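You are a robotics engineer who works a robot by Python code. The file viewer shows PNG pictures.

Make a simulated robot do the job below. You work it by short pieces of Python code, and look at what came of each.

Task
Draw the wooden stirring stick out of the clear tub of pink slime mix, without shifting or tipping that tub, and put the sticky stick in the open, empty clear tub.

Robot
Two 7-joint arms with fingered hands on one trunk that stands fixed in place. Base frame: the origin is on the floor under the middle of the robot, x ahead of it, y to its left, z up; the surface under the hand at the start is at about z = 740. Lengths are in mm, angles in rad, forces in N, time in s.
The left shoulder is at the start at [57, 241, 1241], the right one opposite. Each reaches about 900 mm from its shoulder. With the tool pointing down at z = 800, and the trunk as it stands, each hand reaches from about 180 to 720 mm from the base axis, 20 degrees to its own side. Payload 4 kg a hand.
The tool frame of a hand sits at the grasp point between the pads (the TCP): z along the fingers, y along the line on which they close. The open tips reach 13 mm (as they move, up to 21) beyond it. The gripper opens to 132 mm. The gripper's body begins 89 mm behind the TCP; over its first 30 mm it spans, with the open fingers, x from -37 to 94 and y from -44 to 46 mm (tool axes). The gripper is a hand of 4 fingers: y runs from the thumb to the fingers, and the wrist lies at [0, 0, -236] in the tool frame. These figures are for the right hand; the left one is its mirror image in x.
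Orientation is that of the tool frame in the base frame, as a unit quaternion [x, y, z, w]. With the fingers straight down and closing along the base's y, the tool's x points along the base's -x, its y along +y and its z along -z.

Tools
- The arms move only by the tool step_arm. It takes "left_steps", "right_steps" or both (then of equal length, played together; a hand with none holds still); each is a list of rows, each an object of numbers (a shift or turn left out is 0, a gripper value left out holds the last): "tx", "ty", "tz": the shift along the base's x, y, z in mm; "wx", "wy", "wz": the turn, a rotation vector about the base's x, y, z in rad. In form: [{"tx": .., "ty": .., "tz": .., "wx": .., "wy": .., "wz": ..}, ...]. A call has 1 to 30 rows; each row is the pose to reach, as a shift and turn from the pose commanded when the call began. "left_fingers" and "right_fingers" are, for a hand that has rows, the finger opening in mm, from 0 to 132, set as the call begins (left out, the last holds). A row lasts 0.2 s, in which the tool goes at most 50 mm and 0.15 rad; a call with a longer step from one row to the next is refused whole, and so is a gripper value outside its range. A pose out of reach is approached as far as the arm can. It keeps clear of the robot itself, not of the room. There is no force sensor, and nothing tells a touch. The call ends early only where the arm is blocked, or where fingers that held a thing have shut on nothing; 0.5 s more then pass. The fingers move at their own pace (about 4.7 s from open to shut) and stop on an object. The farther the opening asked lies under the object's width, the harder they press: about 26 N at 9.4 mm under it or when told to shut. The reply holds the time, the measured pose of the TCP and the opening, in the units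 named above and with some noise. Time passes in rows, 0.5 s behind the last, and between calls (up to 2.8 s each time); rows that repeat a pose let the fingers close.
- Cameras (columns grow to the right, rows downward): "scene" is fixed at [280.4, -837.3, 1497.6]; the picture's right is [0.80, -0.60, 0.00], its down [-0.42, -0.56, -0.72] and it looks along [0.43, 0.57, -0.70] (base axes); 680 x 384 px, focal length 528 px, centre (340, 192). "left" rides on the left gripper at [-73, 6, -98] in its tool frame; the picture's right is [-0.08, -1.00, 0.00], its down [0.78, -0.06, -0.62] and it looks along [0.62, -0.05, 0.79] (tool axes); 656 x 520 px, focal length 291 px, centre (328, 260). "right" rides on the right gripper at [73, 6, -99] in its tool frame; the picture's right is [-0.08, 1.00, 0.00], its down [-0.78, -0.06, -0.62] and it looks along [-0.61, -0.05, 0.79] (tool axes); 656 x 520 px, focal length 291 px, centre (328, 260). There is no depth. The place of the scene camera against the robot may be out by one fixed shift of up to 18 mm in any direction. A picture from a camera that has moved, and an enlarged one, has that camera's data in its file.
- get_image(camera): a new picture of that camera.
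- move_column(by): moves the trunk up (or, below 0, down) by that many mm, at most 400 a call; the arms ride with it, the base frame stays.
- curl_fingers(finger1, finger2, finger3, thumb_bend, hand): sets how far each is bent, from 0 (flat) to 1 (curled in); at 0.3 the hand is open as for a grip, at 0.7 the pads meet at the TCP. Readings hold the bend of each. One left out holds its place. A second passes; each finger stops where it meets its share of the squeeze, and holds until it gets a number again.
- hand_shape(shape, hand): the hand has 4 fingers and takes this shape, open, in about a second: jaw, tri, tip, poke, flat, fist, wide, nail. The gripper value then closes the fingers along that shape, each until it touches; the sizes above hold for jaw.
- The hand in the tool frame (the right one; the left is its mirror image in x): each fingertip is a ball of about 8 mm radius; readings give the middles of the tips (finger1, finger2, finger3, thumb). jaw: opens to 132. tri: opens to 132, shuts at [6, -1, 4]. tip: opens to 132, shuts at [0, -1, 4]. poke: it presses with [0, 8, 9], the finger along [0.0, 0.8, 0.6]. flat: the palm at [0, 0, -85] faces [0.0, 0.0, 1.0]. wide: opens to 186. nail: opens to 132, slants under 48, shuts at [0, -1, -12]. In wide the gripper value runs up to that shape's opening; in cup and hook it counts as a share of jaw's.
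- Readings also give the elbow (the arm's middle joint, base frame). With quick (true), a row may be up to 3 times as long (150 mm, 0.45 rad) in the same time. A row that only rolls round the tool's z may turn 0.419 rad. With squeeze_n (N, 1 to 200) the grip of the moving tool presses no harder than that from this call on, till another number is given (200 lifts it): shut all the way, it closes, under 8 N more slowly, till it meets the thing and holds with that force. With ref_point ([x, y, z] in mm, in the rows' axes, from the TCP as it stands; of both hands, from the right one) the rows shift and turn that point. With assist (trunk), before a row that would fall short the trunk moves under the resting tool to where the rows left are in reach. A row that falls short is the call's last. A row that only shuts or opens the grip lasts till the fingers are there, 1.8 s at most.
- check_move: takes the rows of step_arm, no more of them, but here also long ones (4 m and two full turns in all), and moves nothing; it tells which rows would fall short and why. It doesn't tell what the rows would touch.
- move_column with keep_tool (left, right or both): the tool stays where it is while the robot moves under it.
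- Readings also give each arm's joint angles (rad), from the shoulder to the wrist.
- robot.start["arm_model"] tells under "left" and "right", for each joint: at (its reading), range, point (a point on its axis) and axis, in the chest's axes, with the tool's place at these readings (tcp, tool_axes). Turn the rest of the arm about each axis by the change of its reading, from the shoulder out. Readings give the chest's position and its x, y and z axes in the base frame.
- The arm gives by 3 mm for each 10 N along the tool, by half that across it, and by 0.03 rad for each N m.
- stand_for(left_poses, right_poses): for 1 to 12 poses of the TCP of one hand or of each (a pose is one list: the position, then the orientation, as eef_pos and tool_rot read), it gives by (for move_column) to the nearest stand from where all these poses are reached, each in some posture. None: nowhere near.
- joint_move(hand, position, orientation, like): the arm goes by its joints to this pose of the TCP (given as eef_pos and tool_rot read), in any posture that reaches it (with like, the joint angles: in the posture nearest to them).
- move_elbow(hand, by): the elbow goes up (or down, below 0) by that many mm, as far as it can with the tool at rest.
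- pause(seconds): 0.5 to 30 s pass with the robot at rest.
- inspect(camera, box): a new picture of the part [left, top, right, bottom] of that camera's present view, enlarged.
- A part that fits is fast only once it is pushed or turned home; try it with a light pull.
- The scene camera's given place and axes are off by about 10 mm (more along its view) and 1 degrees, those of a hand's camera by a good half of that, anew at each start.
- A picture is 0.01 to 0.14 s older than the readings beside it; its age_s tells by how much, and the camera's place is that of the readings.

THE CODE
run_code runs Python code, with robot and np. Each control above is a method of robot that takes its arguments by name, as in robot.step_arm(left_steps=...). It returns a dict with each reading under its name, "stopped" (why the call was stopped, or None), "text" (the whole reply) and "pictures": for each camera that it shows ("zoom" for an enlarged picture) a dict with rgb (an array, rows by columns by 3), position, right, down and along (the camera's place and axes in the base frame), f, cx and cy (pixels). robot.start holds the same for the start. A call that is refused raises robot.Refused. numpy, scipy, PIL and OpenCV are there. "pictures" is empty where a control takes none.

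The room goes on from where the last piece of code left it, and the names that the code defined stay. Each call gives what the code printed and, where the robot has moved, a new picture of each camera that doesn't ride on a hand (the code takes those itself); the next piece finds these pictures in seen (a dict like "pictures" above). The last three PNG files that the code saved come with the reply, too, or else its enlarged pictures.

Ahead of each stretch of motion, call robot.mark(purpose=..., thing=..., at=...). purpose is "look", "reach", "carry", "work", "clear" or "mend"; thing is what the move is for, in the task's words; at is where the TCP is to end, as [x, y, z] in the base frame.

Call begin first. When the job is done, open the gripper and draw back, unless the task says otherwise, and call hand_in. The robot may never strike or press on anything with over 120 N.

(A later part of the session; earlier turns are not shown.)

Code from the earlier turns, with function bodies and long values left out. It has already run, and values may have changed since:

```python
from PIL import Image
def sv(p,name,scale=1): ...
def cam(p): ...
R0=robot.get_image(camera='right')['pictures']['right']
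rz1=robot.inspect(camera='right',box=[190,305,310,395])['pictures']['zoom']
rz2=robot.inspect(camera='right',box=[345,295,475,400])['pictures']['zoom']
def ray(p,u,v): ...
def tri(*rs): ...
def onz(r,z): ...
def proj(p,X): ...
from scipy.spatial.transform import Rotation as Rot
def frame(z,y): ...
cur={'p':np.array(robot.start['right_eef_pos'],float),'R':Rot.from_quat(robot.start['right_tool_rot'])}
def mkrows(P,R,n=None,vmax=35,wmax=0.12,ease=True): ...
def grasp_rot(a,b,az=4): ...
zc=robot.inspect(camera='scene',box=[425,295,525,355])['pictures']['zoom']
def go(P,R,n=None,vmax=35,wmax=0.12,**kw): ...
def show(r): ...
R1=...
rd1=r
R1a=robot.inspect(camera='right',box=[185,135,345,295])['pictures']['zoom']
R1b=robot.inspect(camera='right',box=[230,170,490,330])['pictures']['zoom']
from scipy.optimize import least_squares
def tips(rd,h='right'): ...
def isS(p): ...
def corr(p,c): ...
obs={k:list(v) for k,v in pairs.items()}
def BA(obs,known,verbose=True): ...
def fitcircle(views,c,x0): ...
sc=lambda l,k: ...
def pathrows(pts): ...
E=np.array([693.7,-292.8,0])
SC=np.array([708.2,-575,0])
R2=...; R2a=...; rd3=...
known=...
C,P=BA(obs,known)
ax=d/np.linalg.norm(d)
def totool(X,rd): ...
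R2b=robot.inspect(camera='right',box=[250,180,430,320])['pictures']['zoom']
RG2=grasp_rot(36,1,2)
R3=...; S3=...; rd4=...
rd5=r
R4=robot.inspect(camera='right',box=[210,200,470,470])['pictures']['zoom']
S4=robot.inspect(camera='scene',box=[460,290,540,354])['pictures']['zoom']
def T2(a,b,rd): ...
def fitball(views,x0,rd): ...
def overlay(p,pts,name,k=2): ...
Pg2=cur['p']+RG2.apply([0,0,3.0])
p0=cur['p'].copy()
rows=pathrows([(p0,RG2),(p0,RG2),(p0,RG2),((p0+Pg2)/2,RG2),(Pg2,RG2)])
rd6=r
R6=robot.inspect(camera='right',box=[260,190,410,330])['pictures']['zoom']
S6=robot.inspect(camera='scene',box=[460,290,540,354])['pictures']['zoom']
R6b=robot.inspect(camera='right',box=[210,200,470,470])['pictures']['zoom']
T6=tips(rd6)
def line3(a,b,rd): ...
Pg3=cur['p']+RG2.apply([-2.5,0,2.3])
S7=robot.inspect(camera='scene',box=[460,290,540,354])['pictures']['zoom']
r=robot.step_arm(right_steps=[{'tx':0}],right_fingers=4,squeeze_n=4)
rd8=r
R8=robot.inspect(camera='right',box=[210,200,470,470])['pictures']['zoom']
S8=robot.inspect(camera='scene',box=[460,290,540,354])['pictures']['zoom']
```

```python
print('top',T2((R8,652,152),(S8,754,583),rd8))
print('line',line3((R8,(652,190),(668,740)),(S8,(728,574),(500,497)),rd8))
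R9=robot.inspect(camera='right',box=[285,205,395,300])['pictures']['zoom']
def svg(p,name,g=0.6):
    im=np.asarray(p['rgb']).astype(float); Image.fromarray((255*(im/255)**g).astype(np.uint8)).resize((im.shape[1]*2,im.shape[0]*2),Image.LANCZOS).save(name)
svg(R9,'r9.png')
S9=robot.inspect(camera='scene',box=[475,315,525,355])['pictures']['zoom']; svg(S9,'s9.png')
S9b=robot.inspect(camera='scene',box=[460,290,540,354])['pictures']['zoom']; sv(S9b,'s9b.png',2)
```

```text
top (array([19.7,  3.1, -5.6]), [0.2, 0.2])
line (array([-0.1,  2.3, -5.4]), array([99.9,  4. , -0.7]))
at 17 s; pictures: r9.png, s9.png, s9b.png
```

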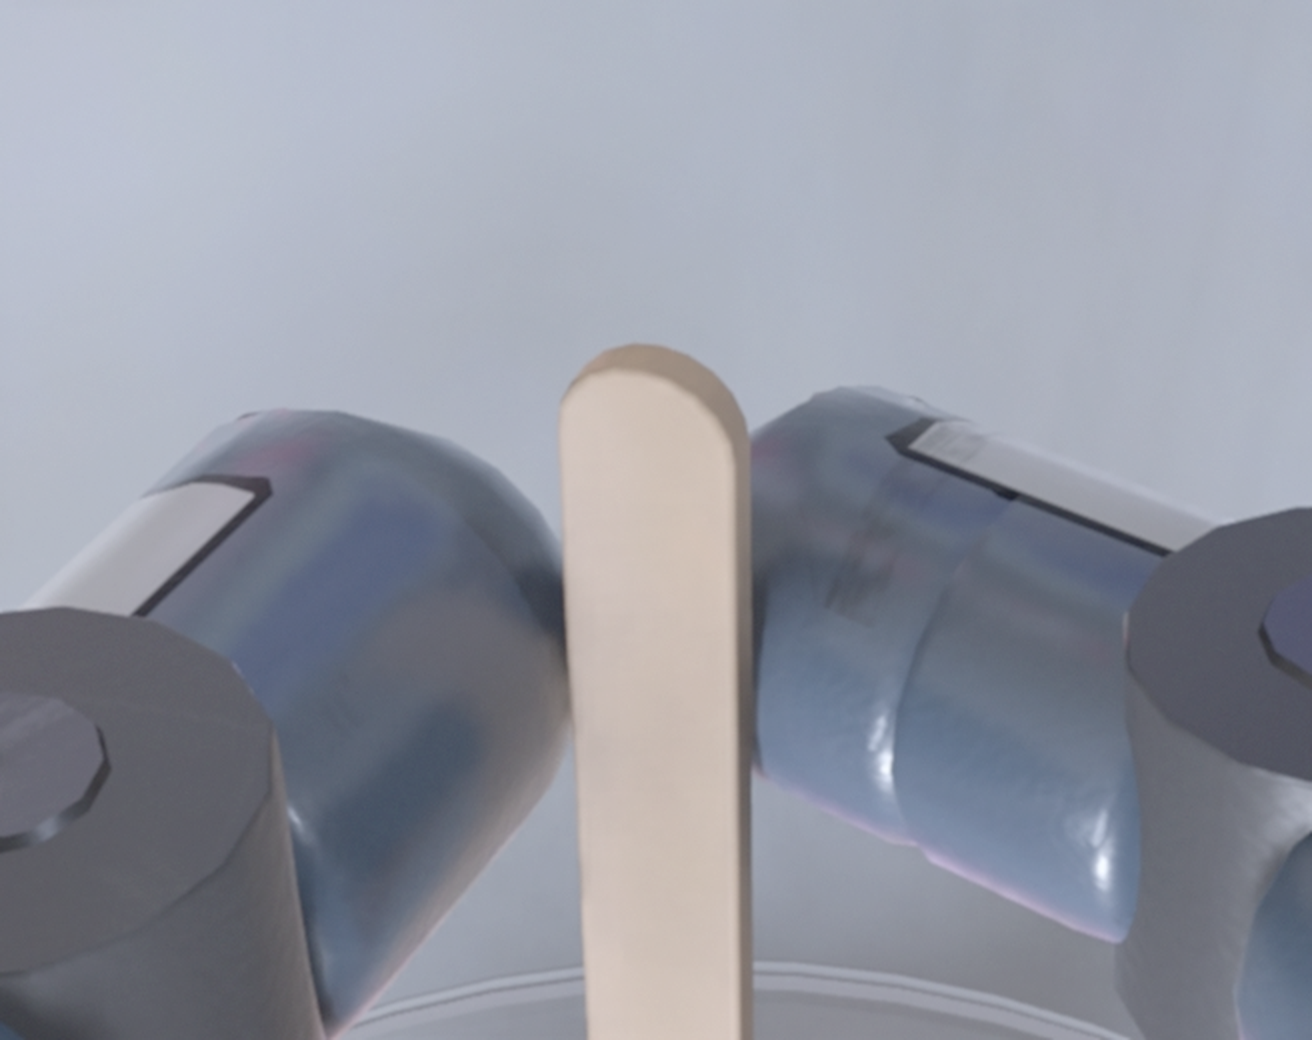

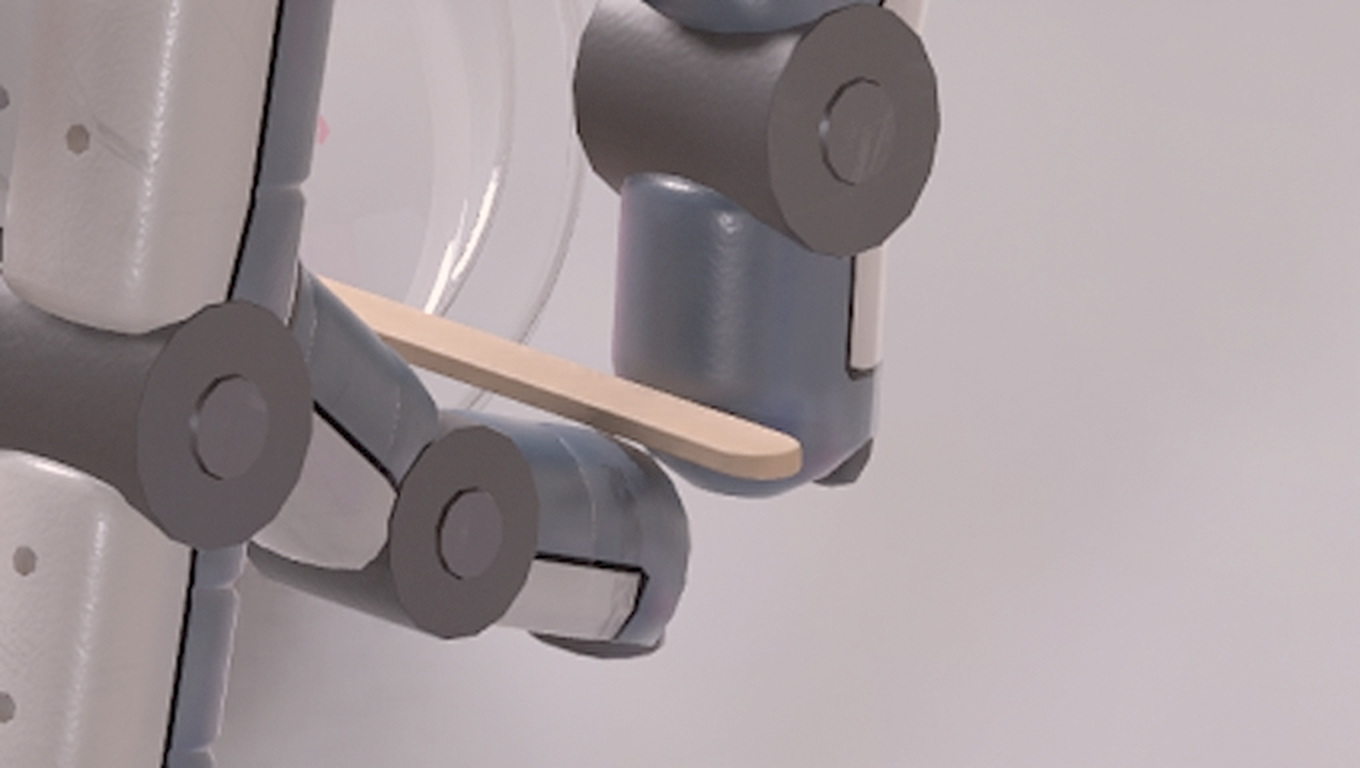

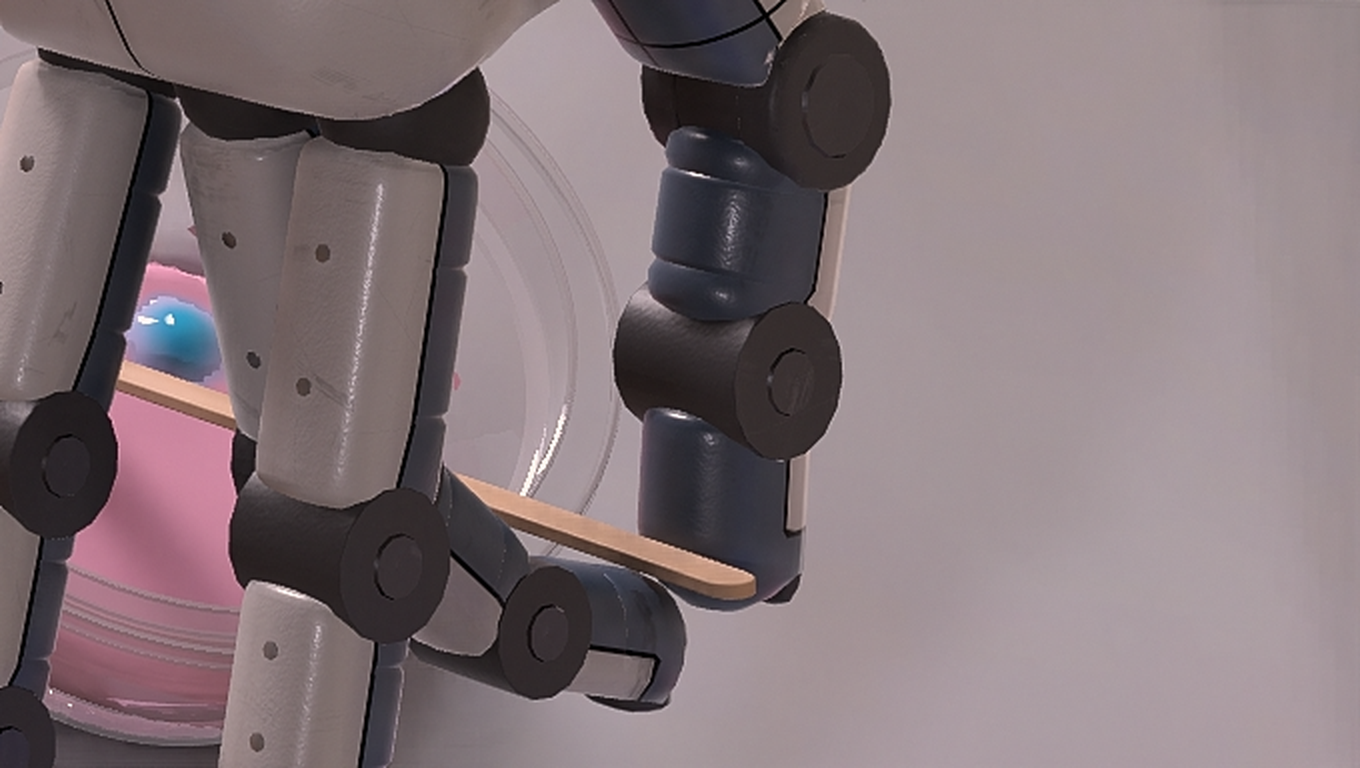

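```python
print(rd8['right_bend'],rd6['right_bend'],rd4['right_bend'],rd3['right_bend'])
mid=np.array([0,-1,4.2])
M0=cur['p']+RG2.apply(mid)
print('bottle base',onz(ray(corr(R2,C),530/1.5,140/1.5),748),onz(ray(corr(R2,C),690/1.5,95/1.5),748),'glue',onz(ray(corr(R2,C),425/1.5,208/1.5),748))
for b in (55,65,75):
    Rb=grasp_rot(36,b,2); Pb=M0-Rb.apply(mid)
    print(b,'f3',Pb+Rb.apply([-23,40,5]),'cam',Pb+Rb.apply([94,6,-110]),'wrist',Pb+Rb.apply([0,0,-236]))
    for yaw in (-20,0,20,40):
        Y=Rot.from_euler('z',yaw,degrees=True); Pp=E+Y.apply(Pb-SC)
        up=Pb+12*ax+[0,0,70]
        pts=[(Pb,Rb),(Pb+12*ax+[0,0,8],Rb),(up,Rb),(Pp+[0,0,75],Y*Rb),(Pp-[0,0,5],Y*Rb),(Pp+Y.apply([-90,0,80]),Y*Rb)]
        print('  ',yaw,Pp,robot.check_move(right_steps=pathrows(pts))['text'].split('\n')[0][:300])
```

```text
[0.06, 0.7, 0.04, 0.69] [0.01, 0.66, 0.0, 0.65] [0.03, 0.64, 0.02, 0.64] [0.02, 0.61, 0.02, 0.6]
bottle base [ 699.2 -754.7  748. ] [ 616.9 -774.4  748. ] glue [ 756.1 -720.5  748. ]
55 f3 [ 687.3 -647.9  776.1] cam [ 614.1 -690.   920.7] wrist [ 510.1 -572.2  927.9]
   -20 [ 667.8 -357.8  818.4] right hand would fall short: row 4, 5, 6 (row 4: the arm would meet the robot's body; short by 158.0 mm and 0.192 rad; another posture of the arm reaches the last pose; with assist the robot looks for a place from which the rows are in reach)
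   0 [ 691.6 -362.7  818.4] right hand would fall short: row 4, 5, 6 (row 4: the arm would meet the robot's body; short by 108.0 mm and 0.0 rad; another posture of the arm reaches the last pose; with assist the robot looks for a place from which the rows are in reach)
   20 [ 715.6 -359.2  818.4] every row is in reach
   40 [ 737.  -347.7  818.4] every row is in reach
65 f3 [ 693.7 -649.7  773.3] cam [ 605.5 -700.8  906.3] wrist [ 490.1 -594.2  898.5]
   -20 [ 667.5 -358.1  817.8] right hand would fall short: row 4, 5, 6 (row 4: the arm would meet the robot's body; short by 148.0 mm and 0.175 rad; another posture of the arm reaches the last pose; with assist the robot looks for a place from which the rows are in reach)
   0 [ 691.4 -363.2  817.8] right hand would fall short: row 4, 5, 6 (row 4: the arm would meet the robot's body; short by 97.0 mm and 0.0 rad; another posture of the arm reaches the last pose; with assist the robot looks for a place from which the rows are in reach)
   20 [ 715.6 -359.7  817.8] every row is in reach
   40 [ 737.2 -348.2  817.8] every row is in reach
75 f3 [ 700.5 -650.9  771.4] cam [ 600.3 -712.2  890.8] wrist [ 476.7 -617.9  866.6]
   -20 [ 667.2 -358.5  817.2] right hand would fall short: row 4, 5, 6 (row 4: the arm would meet the robot's body; short by 132.0 mm and 0.157 rad; another posture of the arm reaches the last pose; with assist the robot looks for a place from which the rows are in reach)
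   0 [ 691.3 -363.6  817.2] right hand would fall short: row 4, 5, 6 (row 4: the arm would meet the robot's body; short by 84.0 mm and 0.0 rad; another posture of the arm reaches the last pose; with assist the robot looks for a place from which the rows are in reach)
   20 [ 715.7 -360.1  817.2] every row is in reach
   40 [ 737.4 -348.6  817.2] every row is in reach
at 17 s; pictures: scene
```

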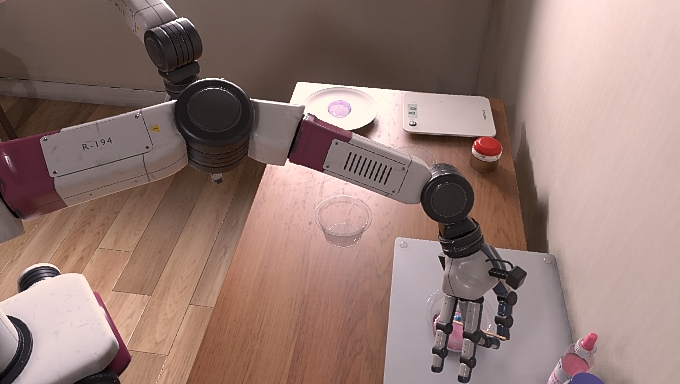

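```python
robot.mark(purpose='mend',thing='wooden stirring stick',at=[float(v) for v in cur['p']])
r=robot.curl_fingers(finger1=0.52,finger2=0.635,finger3=0.52,thumb_bend=0.635,hand='right'); show(r); print(r['right_bend']); rd10=r
R10=robot.inspect(camera='right',box=[260,190,410,330])['pictures']['zoom']; sv(R10,'r10.png',2)
S10=robot.inspect(camera='scene',box=[460,290,540,354])['pictures']['zoom']; sv(S10,'s10.png',2)
R10b=robot.inspect(camera='right',box=[210,200,470,470])['pictures']['zoom']; sv(R10b,'r10b.png',2)
```

```text
stopped None
time_s 18.3
right_eef_pos [711.4, -642.6, 820.8]
right_tool_rot [0.686, -0.657, 0.229, 0.211]
right_width 88.7
right_fingertips [[23.0, 85.2, 0.0], [-0.9, 11.9, 4.9], [-22.6, 92.7, -4.1], [0.2, -16.2, 3.5]]
right_joint angles [1.979, 0.066, -1.122, 0.852, -2.438, 0.82, -0.632]
right_elbow [478.5, -292.4, 1090.3]
[0.18, 0.68, 0.11, 0.66]
at 18 s; pictures: scene, r10.png, s10.png, r10b.png
```

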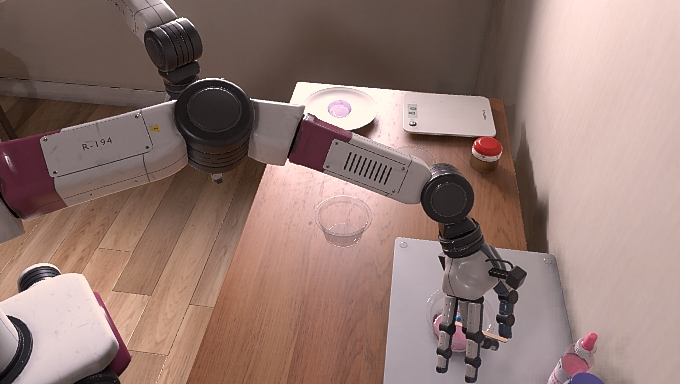

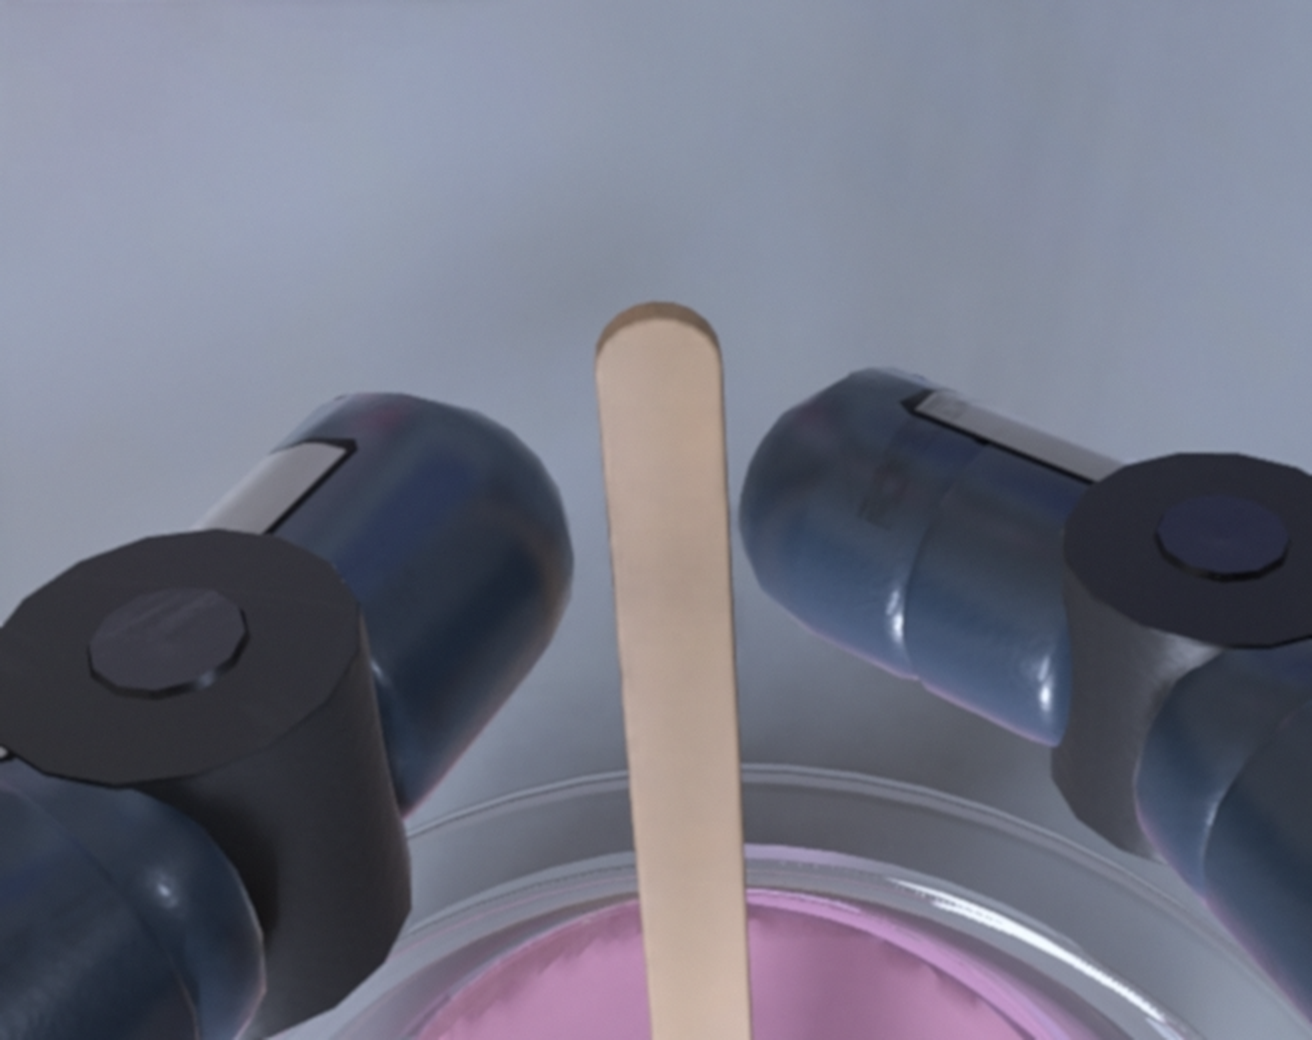

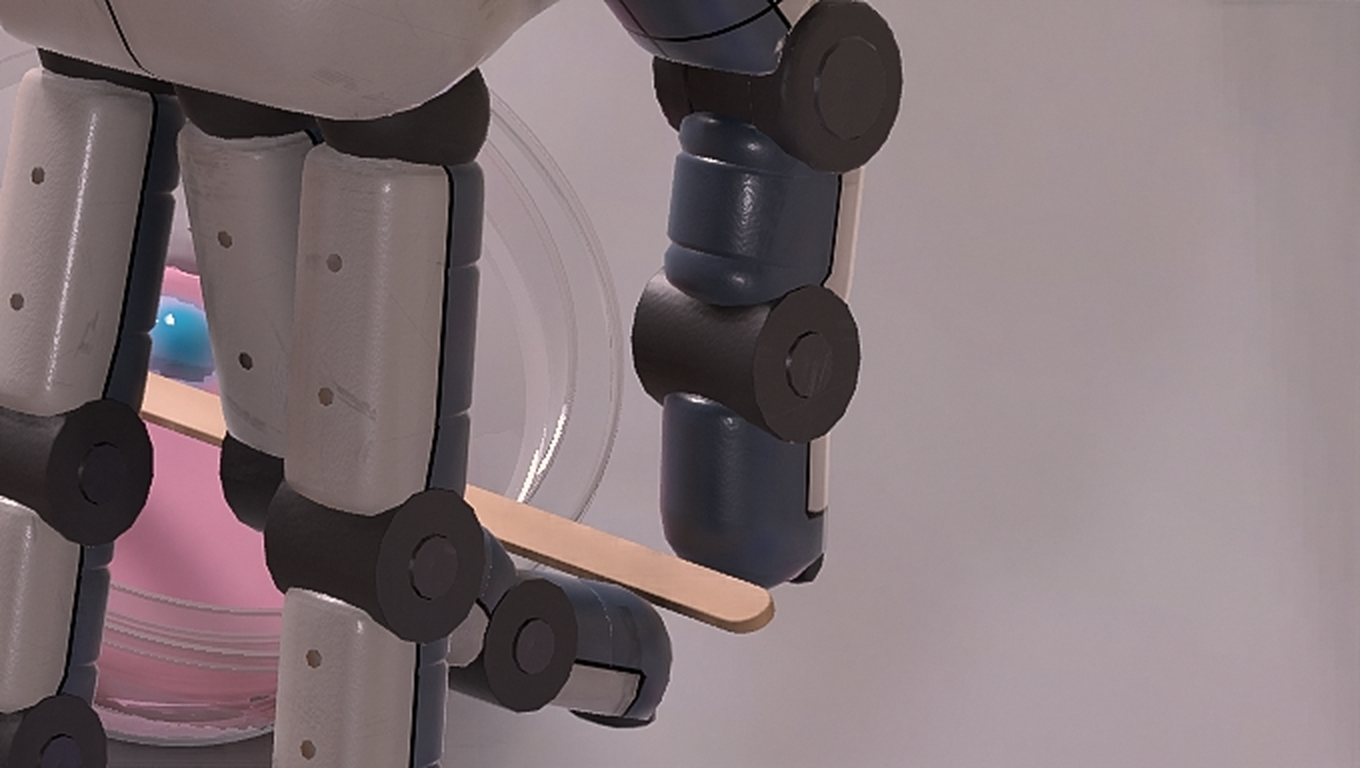

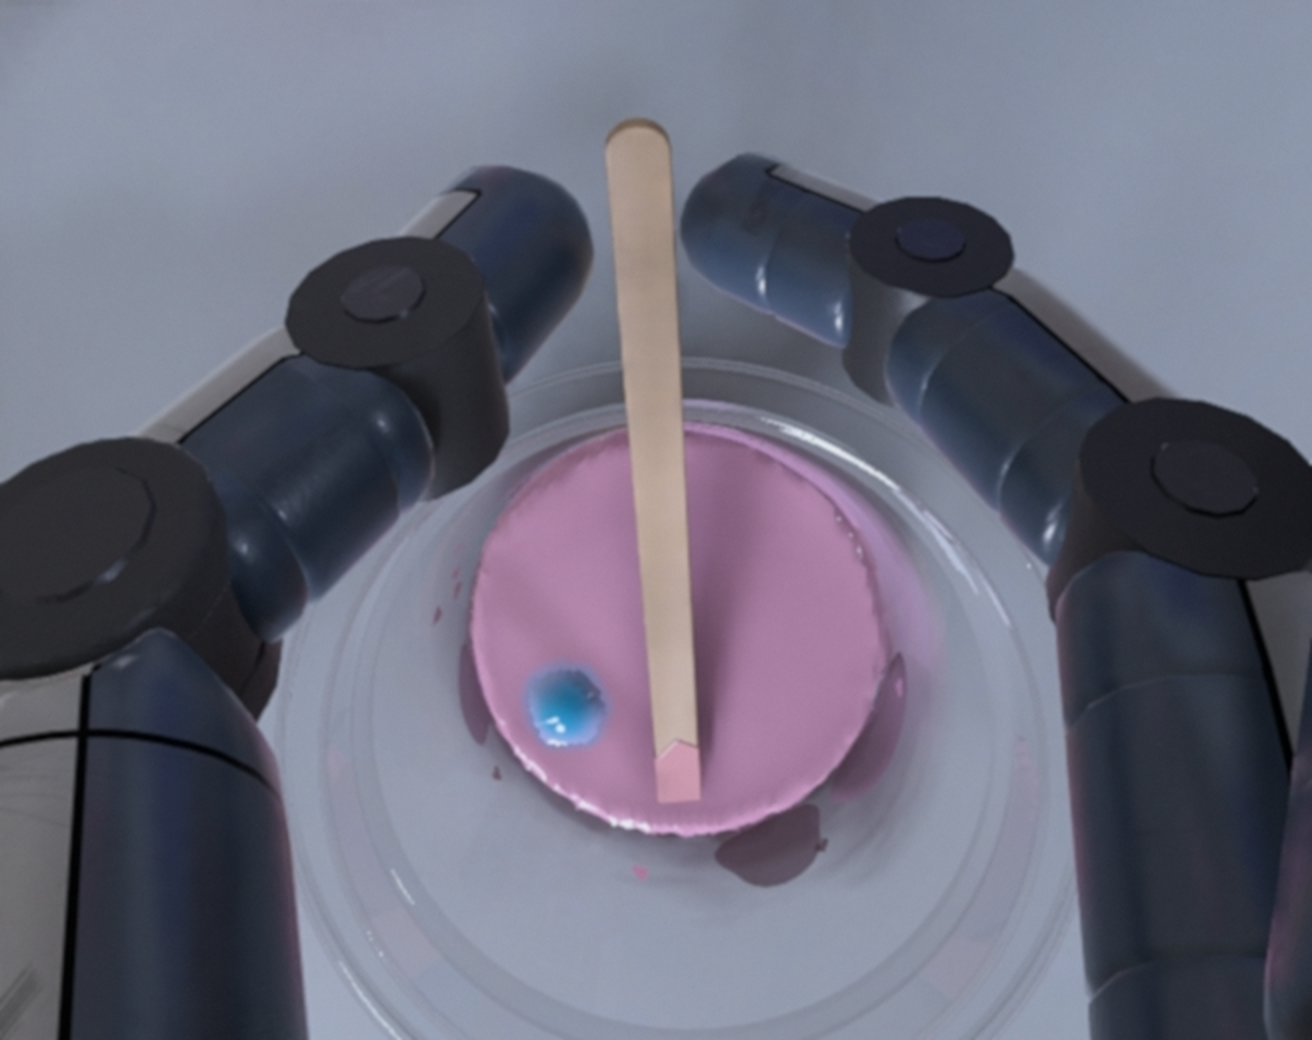

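```python
print('top',T2((R10,658,304),(S10,771,616),rd10))
print('line',line3((R10,(658,360),(700,1030)),(S10,(745,599),(500,517)),rd10))
print('thumb cap',T2((R10,168,638),(S10,809,364),rd10),'finger cap',T2((R10,1222,533),(S10,535,646),rd10))
print('thumb cap rd6',T2((R6,136,645),(S6,825,346),rd6))
print(rd10['text'])
```

```text
top (array([19.6,  2. ,  0.1]), [0.2, 0.2])
line (array([-0. ,  1.4, -1.2]), array([100. ,   1.9,   0.9]))
thumb cap (array([ 14.1, -22.1, -18.4]), [0.6, 0.6]) finger cap (array([ 10.6,  29.5, -11.5]), [0.5, 0.5])
thumb cap rd6 (array([ 12.5, -25.4, -18.8]), [0.4, 0.4])
time_s: 18.3
left_eef_pos: [534.4, -32.5, 844.5]
left_tool_rot: [-0.001, 1.0, -0.001, 0.001]
left_width: 131.4
left_shape: jaw
left_bend: [0.3, 0.3, 0.3, 0.3]
left_fingertips: [[-22.7, 73.4, 4.7], [0.0, 73.4, 5.4], [23.3, 74.0, 4.8], [0.7, -76.9, 4.0]]
left_joint angles: [2.251, 0.138, 1.18, 1.696, 1.874, 1.203, -0.133]
left_elbow: [466.5, 257.4, 1187.1]
right_eef_pos: [711.4, -642.6, 820.8]
right_tool_rot: [0.686, -0.657, 0.229, 0.211]
right_width: 88.7
right_shape: fingers
right_bend: [0.18, 0.68, 0.11, 0.66]
right_fingertips: [[23.0, 85.2, 0.0], [-0.9, 11.9, 4.9], [-22.6, 92.7, -4.1], [0.2, -16.2, 3.5]]
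right_joint angles: [1.979, 0.066, -1.122, 0.852, -2.438, 0.82, -0.632]
right_elbow: [478.5, -292.4, 1090.3]
trunk travel left (down, up): [-102.0, 249.0]
chest position: [118.4, 1.1, 1092.2]
chest axes: [[0.9402, 0.0, -0.3407], [0.0, 1.0, 0.0], [0.3407, 0.0, 0.9402]]
at 18 s; pictures: none, as the robot has not moved
```

```python
Sx=cur['p']+RG2.apply([0,-0.6,2.4])   # stick point, in commanded coordinates
off10=np.array(rd10['right_eef_pos'])-cur['p']; print('meas-cmd',off10)
pin=np.array([0,-0.5,3.3])
def rollpose(b):
    R=grasp_rot(36,b,2); return Sx-R.apply(pin),R
robot.mark(purpose='mend',thing='wooden stirring stick',at=[float(v) for v in rollpose(65)[0]])
pts=[rollpose(b) for b in (2,4,7,10,14,18,22,26,30)]
r=robot.step_arm(right_steps=pathrows(pts),squeeze_n=8); cur['p'],cur['R']=pts[-1]; show(r); print(r['right_bend'])
if r['stopped'] is None and r['right_fingertips'][2][1]<68:
    pts=[rollpose(b) for b in (34,39,44,49,54,59,63,65)]
    r=robot.step_arm(right_steps=pathrows(pts)); cur['p'],cur['R']=pts[-1]; show(r); print(r['right_bend'])
rd11=r; print(cur['p'])
R11=robot.inspect(camera='right',box=[260,190,410,330])['pictures']['zoom']; sv(R11,'r11.png',2)
S11=robot.inspect(camera='scene',box=[460,300,540,364])['pictures']['zoom']; sv(S11,'s11.png',2)
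R11b=robot.get_image(camera='right')['pictures']['right']; sv(R11b,'r11b.png',2)
```

```text
meas-cmd [2.4 0.7 0.3]
stopped None
time_s 20.7
right_eef_pos [709.4, -643.2, 820.8]
right_tool_rot [0.717, -0.579, 0.386, 0.035]
right_width 74.1
right_fingertips [[23.6, 64.6, 8.8], [0.3, 19.6, 4.9], [-23.1, 62.9, 9.0], [0.5, -20.8, 3.4]]
right_joint angles [2.468, 0.45, -0.337, 1.41, -2.435, -0.166, -1.48]
right_elbow [414.4, -397.2, 1218.4]
[0.35, 0.63, 0.36, 0.63]
stopped None
time_s 25.6
right_eef_pos [708.4, -644.5, 819.6]
right_tool_rot [0.701, -0.45, 0.528, -0.17]
right_width 60.4
right_fingertips [[23.3, 50.1, 9.0], [0.3, 19.6, 4.9], [-22.8, 37.9, 4.5], [0.5, -20.8, 3.4]]
right_joint angles [0.689, 1.333, 2.534, 1.47, -2.878, -0.305, -2.63]
right_elbow [192.3, -572.4, 1001.5]
[0.44, 0.63, 0.52, 0.63]
[ 706.4 -644.2  819.3]
at 26 s; pictures: scene, r11.png, s11.png, r11b.png
```

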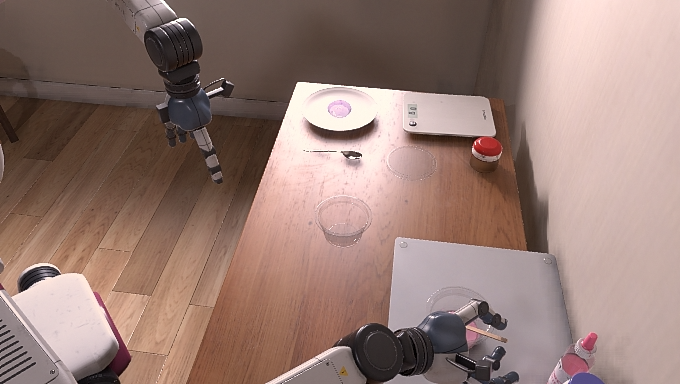

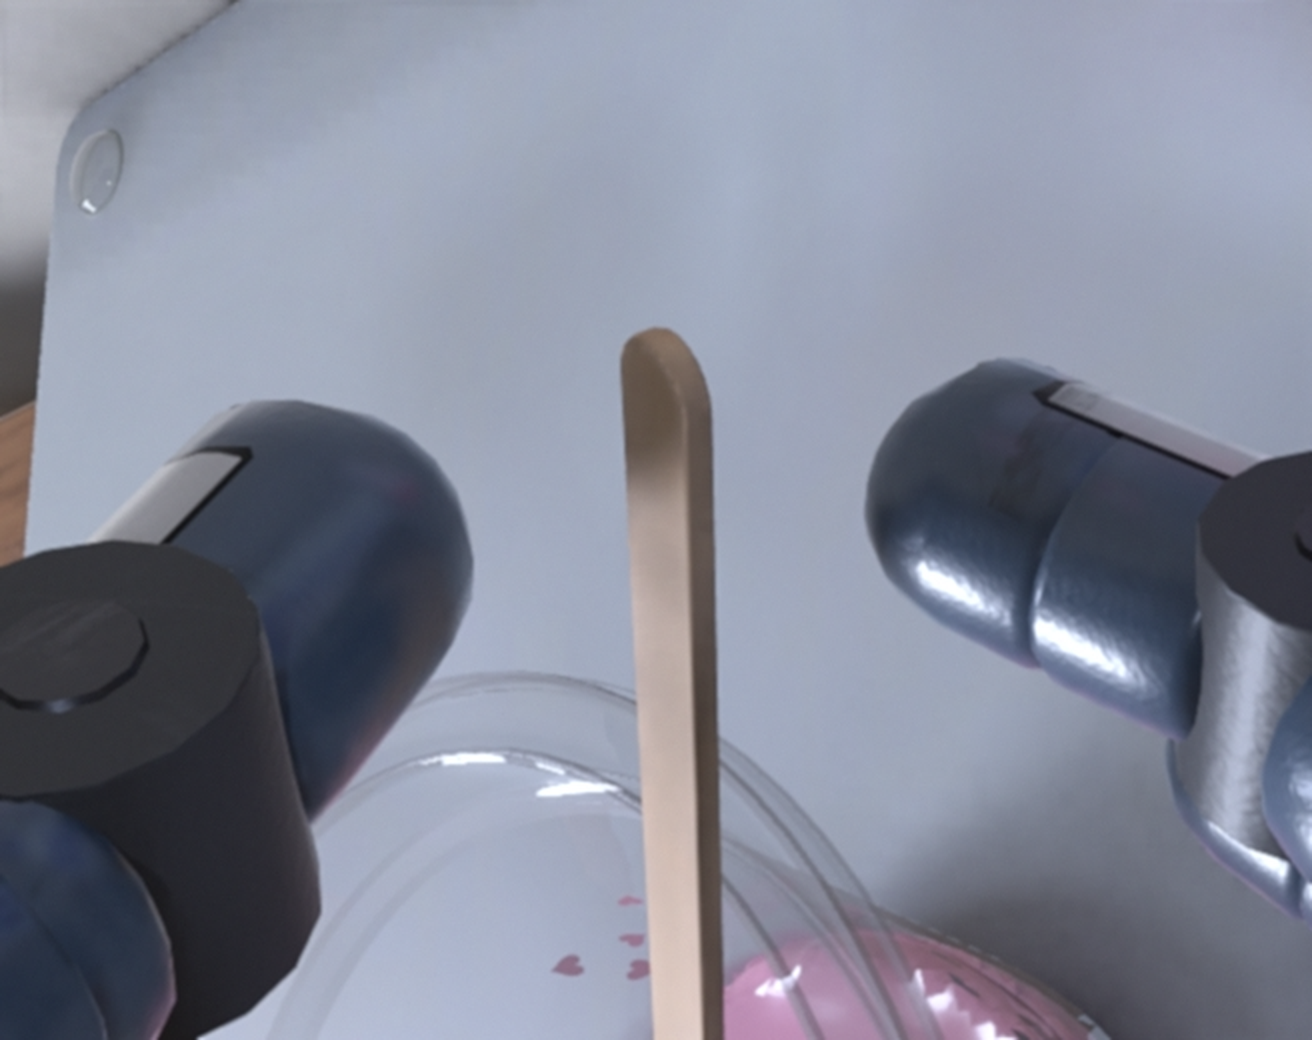

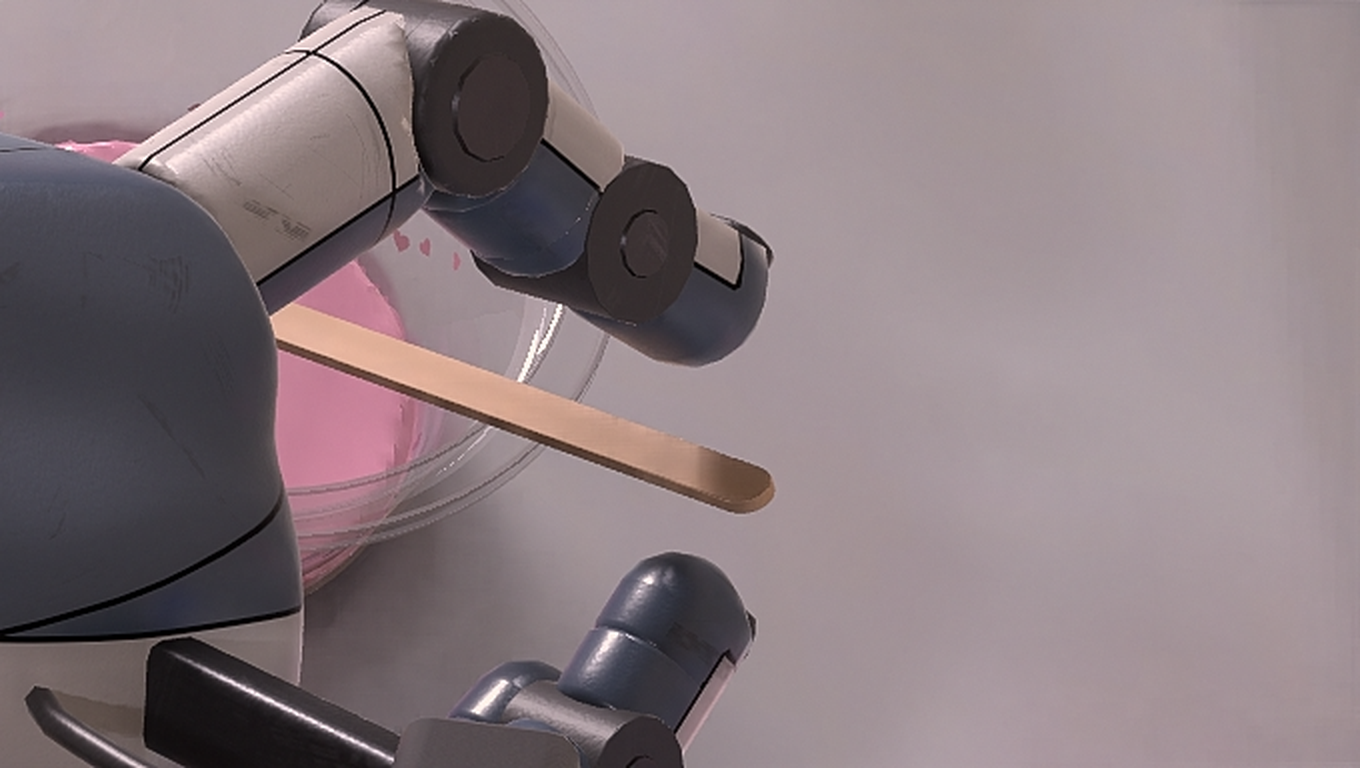

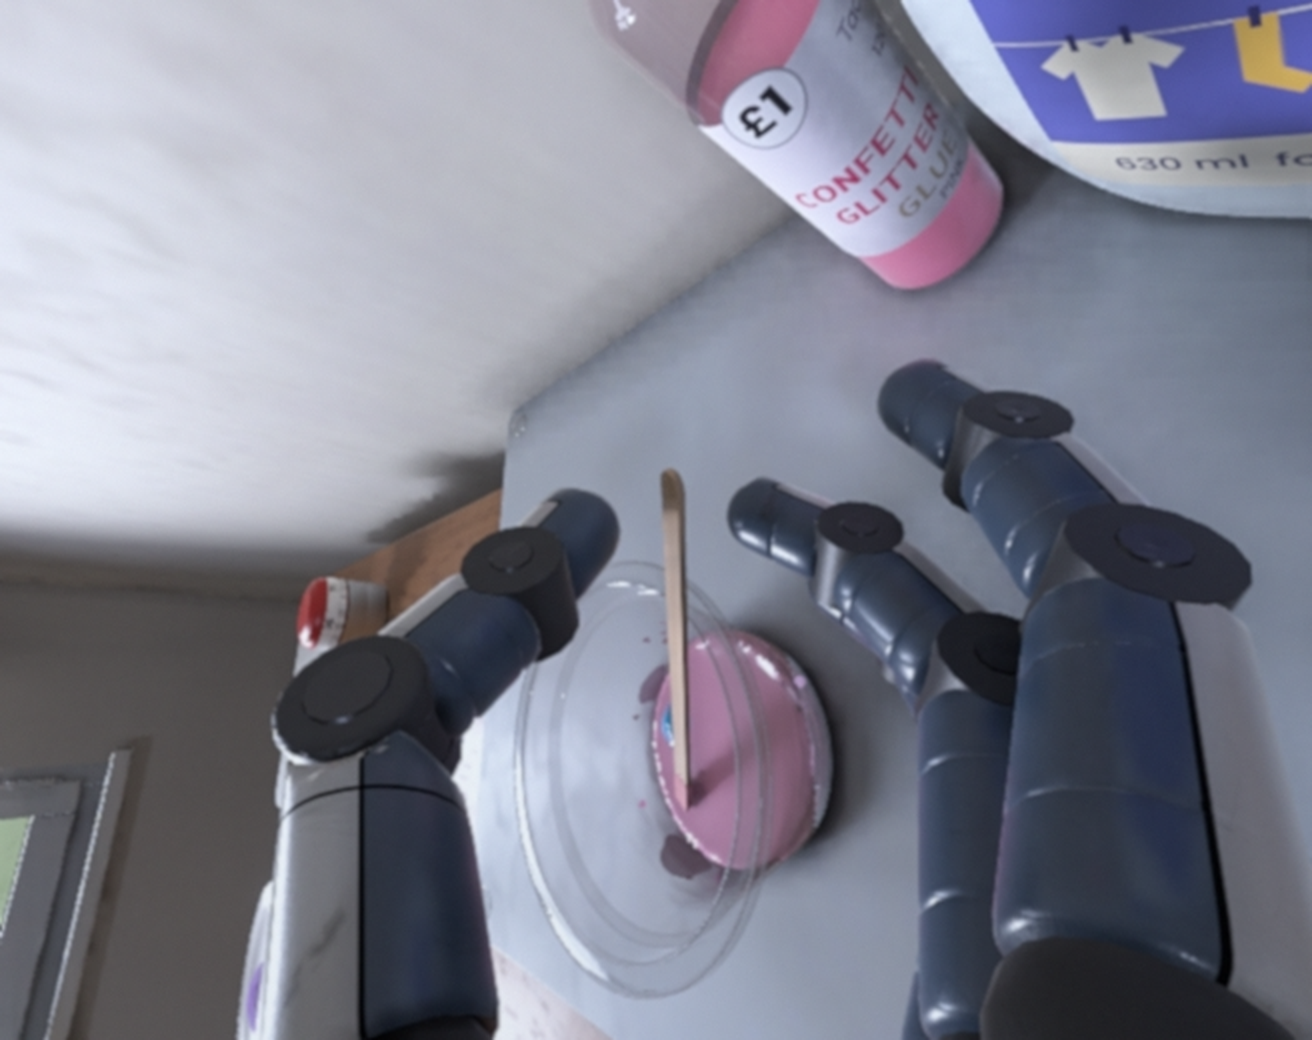

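```python
T11=tips(rd11)
print('kin', totool(np.array(rd10['right_eef_pos'])+Rot.from_quat(rd10['right_tool_rot']).apply([0,-0.6,2.4]),rd11))
print('top',T2((R11,657,330),(S11,773,497),rd11))
print('thumb cap',T2((R11,65,652),(S11,645,243),rd11))
print('thumb cap2',T2((R11b,346,686),(S11,490,106),rd11))
print('thumb',fitball([(R11,[(290,400),(374,416),(429,458),(459,505),(473,567),(465,612)]),(S11,[(767,290),(759,322),(735,351),(695,366),(660,360)])],T11[3],rd11))
print('finger',fitball([(R11,[(1000,358),(940,385),(905,410),(878,452),(865,505),(876,553),(905,595)]),(S11,[(612,590),(640,561),(678,551),(715,565),(741,594),(750,630)])],T11[1],rd11))
print('line',line3((R11,(667,420),(687,1030)),(S11,(720,478),(400,366)),rd11))
Pb,Rb=cur['p'].copy(),cur['R']
for yaw in (-20,0,10,20,30,45):
    Y=Rot.from_euler('z',yaw,degrees=True); Pp=E+Y.apply(Pb-SC)
    up=Pb+12*ax+[0,0,70]
    pts=[(Pb,Rb),(Pb+12*ax+[0,0,8],Rb),(up,Rb),(Pp+[0,0,75],Y*Rb),(Pp-[0,0,5],Y*Rb),(Pp+Y.apply([-90,0,80]),Y*Rb)]
    print('  ',yaw,Pp,robot.check_move(right_steps=pathrows(pts))['text'].split('\n')[0][:300])
```

```text
kin [-0.7 -1.4  3.4]
top (array([12.6,  1.2,  9.6]), [1.5, 1.5])
thumb cap (array([  7.6, -30.7,  -9.3]), [1.1, 1.1])
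thumb cap2 (array([ 10.1, -49.9, -40.2]), [0.8, 0.8])
thumb (array([ -5.8, -22.4,  12.7]), np.float64(10.9), np.float64(1.77))
finger (array([-7.2, 24.2, 15.7]), np.float64(10.2), np.float64(1.9))
line (array([-0.6,  1.6, 13.3]), array([99.8,  4.6,  4. ]))
   -20 [ 668.4 -357.3  819.3] right hand would fall short: row 4, 5, 6 (row 4: joint 3, 5 at its end (1 is at the shoulder); short by 214.0 mm and 0.244 rad; another posture of the arm reaches the last pose; with assist the robot looks for a place from which the rows are in reach)
   0 [ 691.9 -362.   819.3] right hand would fall short: row 4, 5, 6 (row 4: joint 3, 5 at its end (1 is at the shoulder); short by 122.0 mm and 0.017 rad; another posture of the arm reaches the last pose; with assist the robot looks for a place from which the rows are in reach)
   10 [ 704.  -361.3  819.3] right hand would fall short: row 4, 5, 6 (row 4: joint 3, 5 at its end (1 is at the shoulder); short by 26.0 mm and 0.017 rad; another posture of the arm reaches the last pose; with assist the robot looks for a place from which the rows are in reach)
   20 [ 715.7 -358.5  819.3] right hand would fall short: row 5, 6 (row 5: joint 3, 5 at its end (1 is at the shoulder); short by 11.0 mm and 0.017 rad; another posture of the arm reaches the last pose; with assist the robot looks for a place from which the rows are in reach)
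   30 [ 726.8 -353.6  819.3] every row is in reach
   45 [ 741.4 -343.   819.3] every row is in reach
at 26 s; pictures: scene
```

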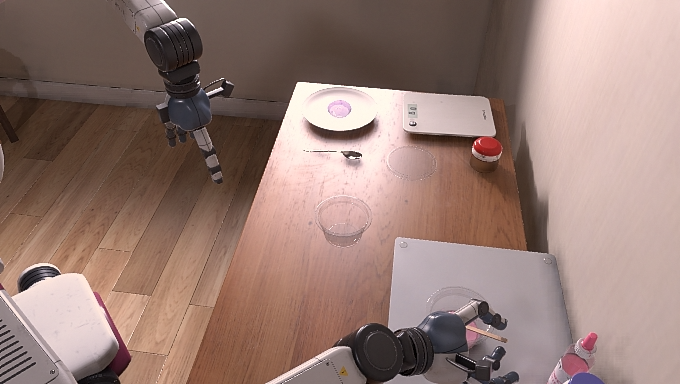

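```python
views={'0':[R0,rz1,rz2],'1':[R1,R1a,R1b],'3':[R2,R2a,R2b],'4':[R3],'5':[R4],'6':[R6,R6b],'10':[R10,R10b],'11':[R11,R11b]}
rds={'0':robot.start,'1':rd1,'3':rd3,'4':rd4,'5':rd5,'6':rd6,'10':rd10,'11':rd11}
for k in views: print(k,[totool(p['position'],rds[k]) for p in views[k]])
ob={k:list(v) for k,v in obs.items() if k not in ('low','pinkedge','blue','spoontip','cloth')}
h=lambda p,u,v:(p,u/2,v/2)
ob['top']+=[h(R3,657,273),h(S3,795,614)]
ob['heart']+=[h(R4,443,604),h(R6b,439,611),h(R10b,437,614),h(R11,569,966)]
ob['heart2']+=[h(R11,629,901),h(S11,457,261)]
ob['heart3']+=[h(R4,501,758),h(R6b,497,767),h(R10b,497,773),h(R11b,638,716)]
ob['heart4']=[h(zc,269,187),h(R6b,637,864),h(R10b,641,874),h(R11b,642,804),(R2a,466/1.5,581/1.5)]
ob['foot2']+=[h(R11,97,171)]
ob['top2']=[h(R10,658,310),h(S10,771,616),h(R11,660,334),h(S11,772,496)]
ob['cap4']=[h(R3,105,650),h(S3,837,326)];ob['cap6']=[h(R6,136,645),h(S6,825,346)];ob['cap10']=[h(R10,168,638),h(S10,809,364)];ob['cap11']=[h(R11,65,652),h(S11,645,243)]
ob['capb11']=[h(R11b,346,686),h(S11,490,106)];ob['capb5']=[h(R4,113,523),h(S4,846,86)];ob['fcap10']=[h(R10,1222,533),h(S10,535,646)]
def BA2(ob,views,rds,ties=()):
    vk=list(views); names=list(ob); nv=len(vk)
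    vid={id(p):i for i,k in enumerate(vk) for p in views[k]}
    X0=np.concatenate([tri(*[ray(corr(o[0],C),*o[1:]) for o in ob[k]])[0] for k in names]); n0=12+6*nv
    def camx(p,x):
        c=x[:12].copy()
        if not isS(p): i=vid[id(p)]; c[6:]+=x[12+6*i:18+6*i]
        return corr(p,c)
    def intool(X,k,x):   # via the hand camera, into a fixed camera-derived tool frame
        pc=camx(views[k][0],x); q=np.c_[pc['right'],pc['down'],pc['along']].T@(X-pc['position'])
        p0=corr(R10,C); return totool(p0['position']+np.c_[p0['right'],p0['down'],p0['along']]@q,rd10)
    def res(x):
        c=x[:12];out=[c[:3]/15,c[3:6]/0.015,c[6:9]/4,c[9:12]/0.008]; cache={}
        for i in range(nv): out+= [x[12+6*i:15+6*i]/1.2,x[15+6*i:18+6*i]/0.004]
        def er(p,u,v,X):
            if id(p) not in cache: cache[id(p)]=camx(p,x)
            pc=cache[id(p)]; d=np.linalg.norm(X-pc['position']); return (proj(pc,X)[0]-[u,v])/p['f']*d,d
        Pn={k:x[n0+3*i:n0+3+3*i] for i,k in enumerate(names)}
        for k in names:
            for p,u,v in ob[k]:
                e,d=er(p,u,v,Pn[k]); out.append(e/(0.15+0.8*d/p['f']))
        for X,p,u,v in known:
            e,d=er(p,u,v,X); out.append(e/2.0)
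        for (a,ka),(b,kb) in ties: out.append((intool(Pn[a],ka,x)-intool(Pn[b],kb,x))[[0]]/0.2)
        return np.concatenate(out)
    s=least_squares(res,np.r_[C,np.zeros(6*nv),X0],loss='soft_l1',x_scale=np.r_[([1]*3+[.002]*3)*(2+nv),np.ones(len(X0))])
    Pn={k:s.x[n0+3*i:n0+3+3*i] for i,k in enumerate(names)}
    return s,Pn,intool,camx
s,Pn,intool,camx=BA2(ob,views,rds,ties=[(('cap10','10'),('cap11','11')),(('cap10','10'),('cap4','4')),(('cap10','10'),('cap6','6')),(('capb5','5'),('capb11','11'))])
print(np.sqrt(np.mean(s.fun**2)),np.abs(s.fun).max(),s.x[:3],s.x[6:9]); print([s.x[12+6*i:15+6*i] for i in range(8)])
for a,k in (('top2','10'),('top2','11'),('top','4'),('cap4','4'),('cap6','6'),('cap10','10'),('cap11','11')): print(a,k,intool(Pn[a],k,s.x))
```

```text
0 [array([ 72.7,   4.7, -98.7]), array([ 72.7,   4.7, -98.7]), array([ 72.7,   4.7, -98.7])]
1 [array([ 73.9,   3.3, -97.6]), array([ 73.9,   3.3, -97.6]), array([ 73.9,   3.3, -97.6])]
3 [array([ 73.3,   6.8, -98.4]), array([ 73.3,   6.8, -98.4]), array([ 73.3,   6.8, -98.4])]
4 [array([ 73.2,   5.8, -98.4])]
5 [array([ 73.3,   6. , -98.5])]
6 [array([ 72.4,   4.6, -98.4]), array([ 72.4,   4.6, -98.4])]
10 [array([ 73.8,   6. , -98. ]), array([ 73.8,   6. , -98. ])]
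11 [array([ 75.2,   6.3, -97.2]), array([ 75.2,   6.3, -97.2])]
0.42919856471724627 1.6358014743505134 [-15.5  -4.2  -6.2] [-4.  -5.3 -2.3]
[array([ 0.8, -1. , -0.9]), array([ 0.7,  0. , -0.4]), array([-0.4, -0.2,  0.9]), array([-0.6, -0.4, -0. ]), array([-0.3, -0.4,  0.3]), array([ 0.5,  0.1, -0.4]), array([0. , 0.5, 0. ]), array([-1.3,  1.3,  0.4])]
top2 10 [17.7  1.7  3.2]
top2 11 [16.2  1.8  2.7]
top 4 [18.4  1.8  5.6]
cap4 4 [ 11.4 -26.6 -15. ]
cap6 6 [ 11.4 -25.1 -14.8]
cap10 10 [ 11.4 -23.5 -14.5]
cap11 11 [ 11.4 -28.7 -15. ]
at 26 s; pictures: none, as the robot has not moved
```

```python
Pb=cur['p']+Rb.apply([-2,0,-1.4])
robot.mark(purpose='reach',thing='wooden stirring stick',at=[float(v) for v in Pb])
r=robot.step_arm(right_steps=pathrows([(Pb,Rb)]),squeeze_n=6); cur['p']=Pb; print(r['stopped'],r['right_eef_pos'],Pb)
r=robot.curl_fingers(finger2=0.725,thumb_bend=0.705,hand='right'); show(r); print(r['right_bend']); rd12=r
R12=robot.inspect(camera='right',box=[260,190,410,330])['pictures']['zoom']; sv(R12,'r12.png',2)
S12=robot.inspect(camera='scene',box=[460,300,540,364])['pictures']['zoom']; sv(S12,'s12.png',2)
R12b=robot.inspect(camera='right',box=[210,220,470,510])['pictures']['zoom']; sv(R12b,'r12b.png',2)
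```

```text
None [707.6, -643.8, 819.5] [ 705.1 -642.3  818.6]
stopped None
time_s 27.5
right_eef_pos [707.7, -643.8, 819.8]
right_tool_rot [0.701, -0.449, 0.528, -0.17]
right_width 51.4
right_fingertips [[23.3, 50.1, 9.0], [0.1, 11.5, 4.5], [-22.8, 37.9, 4.5], [-0.1, -12.8, 4.0]]
right_joint angles [0.682, 1.332, 2.543, 1.475, -2.88, -0.311, -2.63]
right_elbow [192.4, -571.4, 1001.5]
[0.44, 0.69, 0.52, 0.69]
at 28 s; pictures: scene, r12.png, s12.png, r12b.png
```

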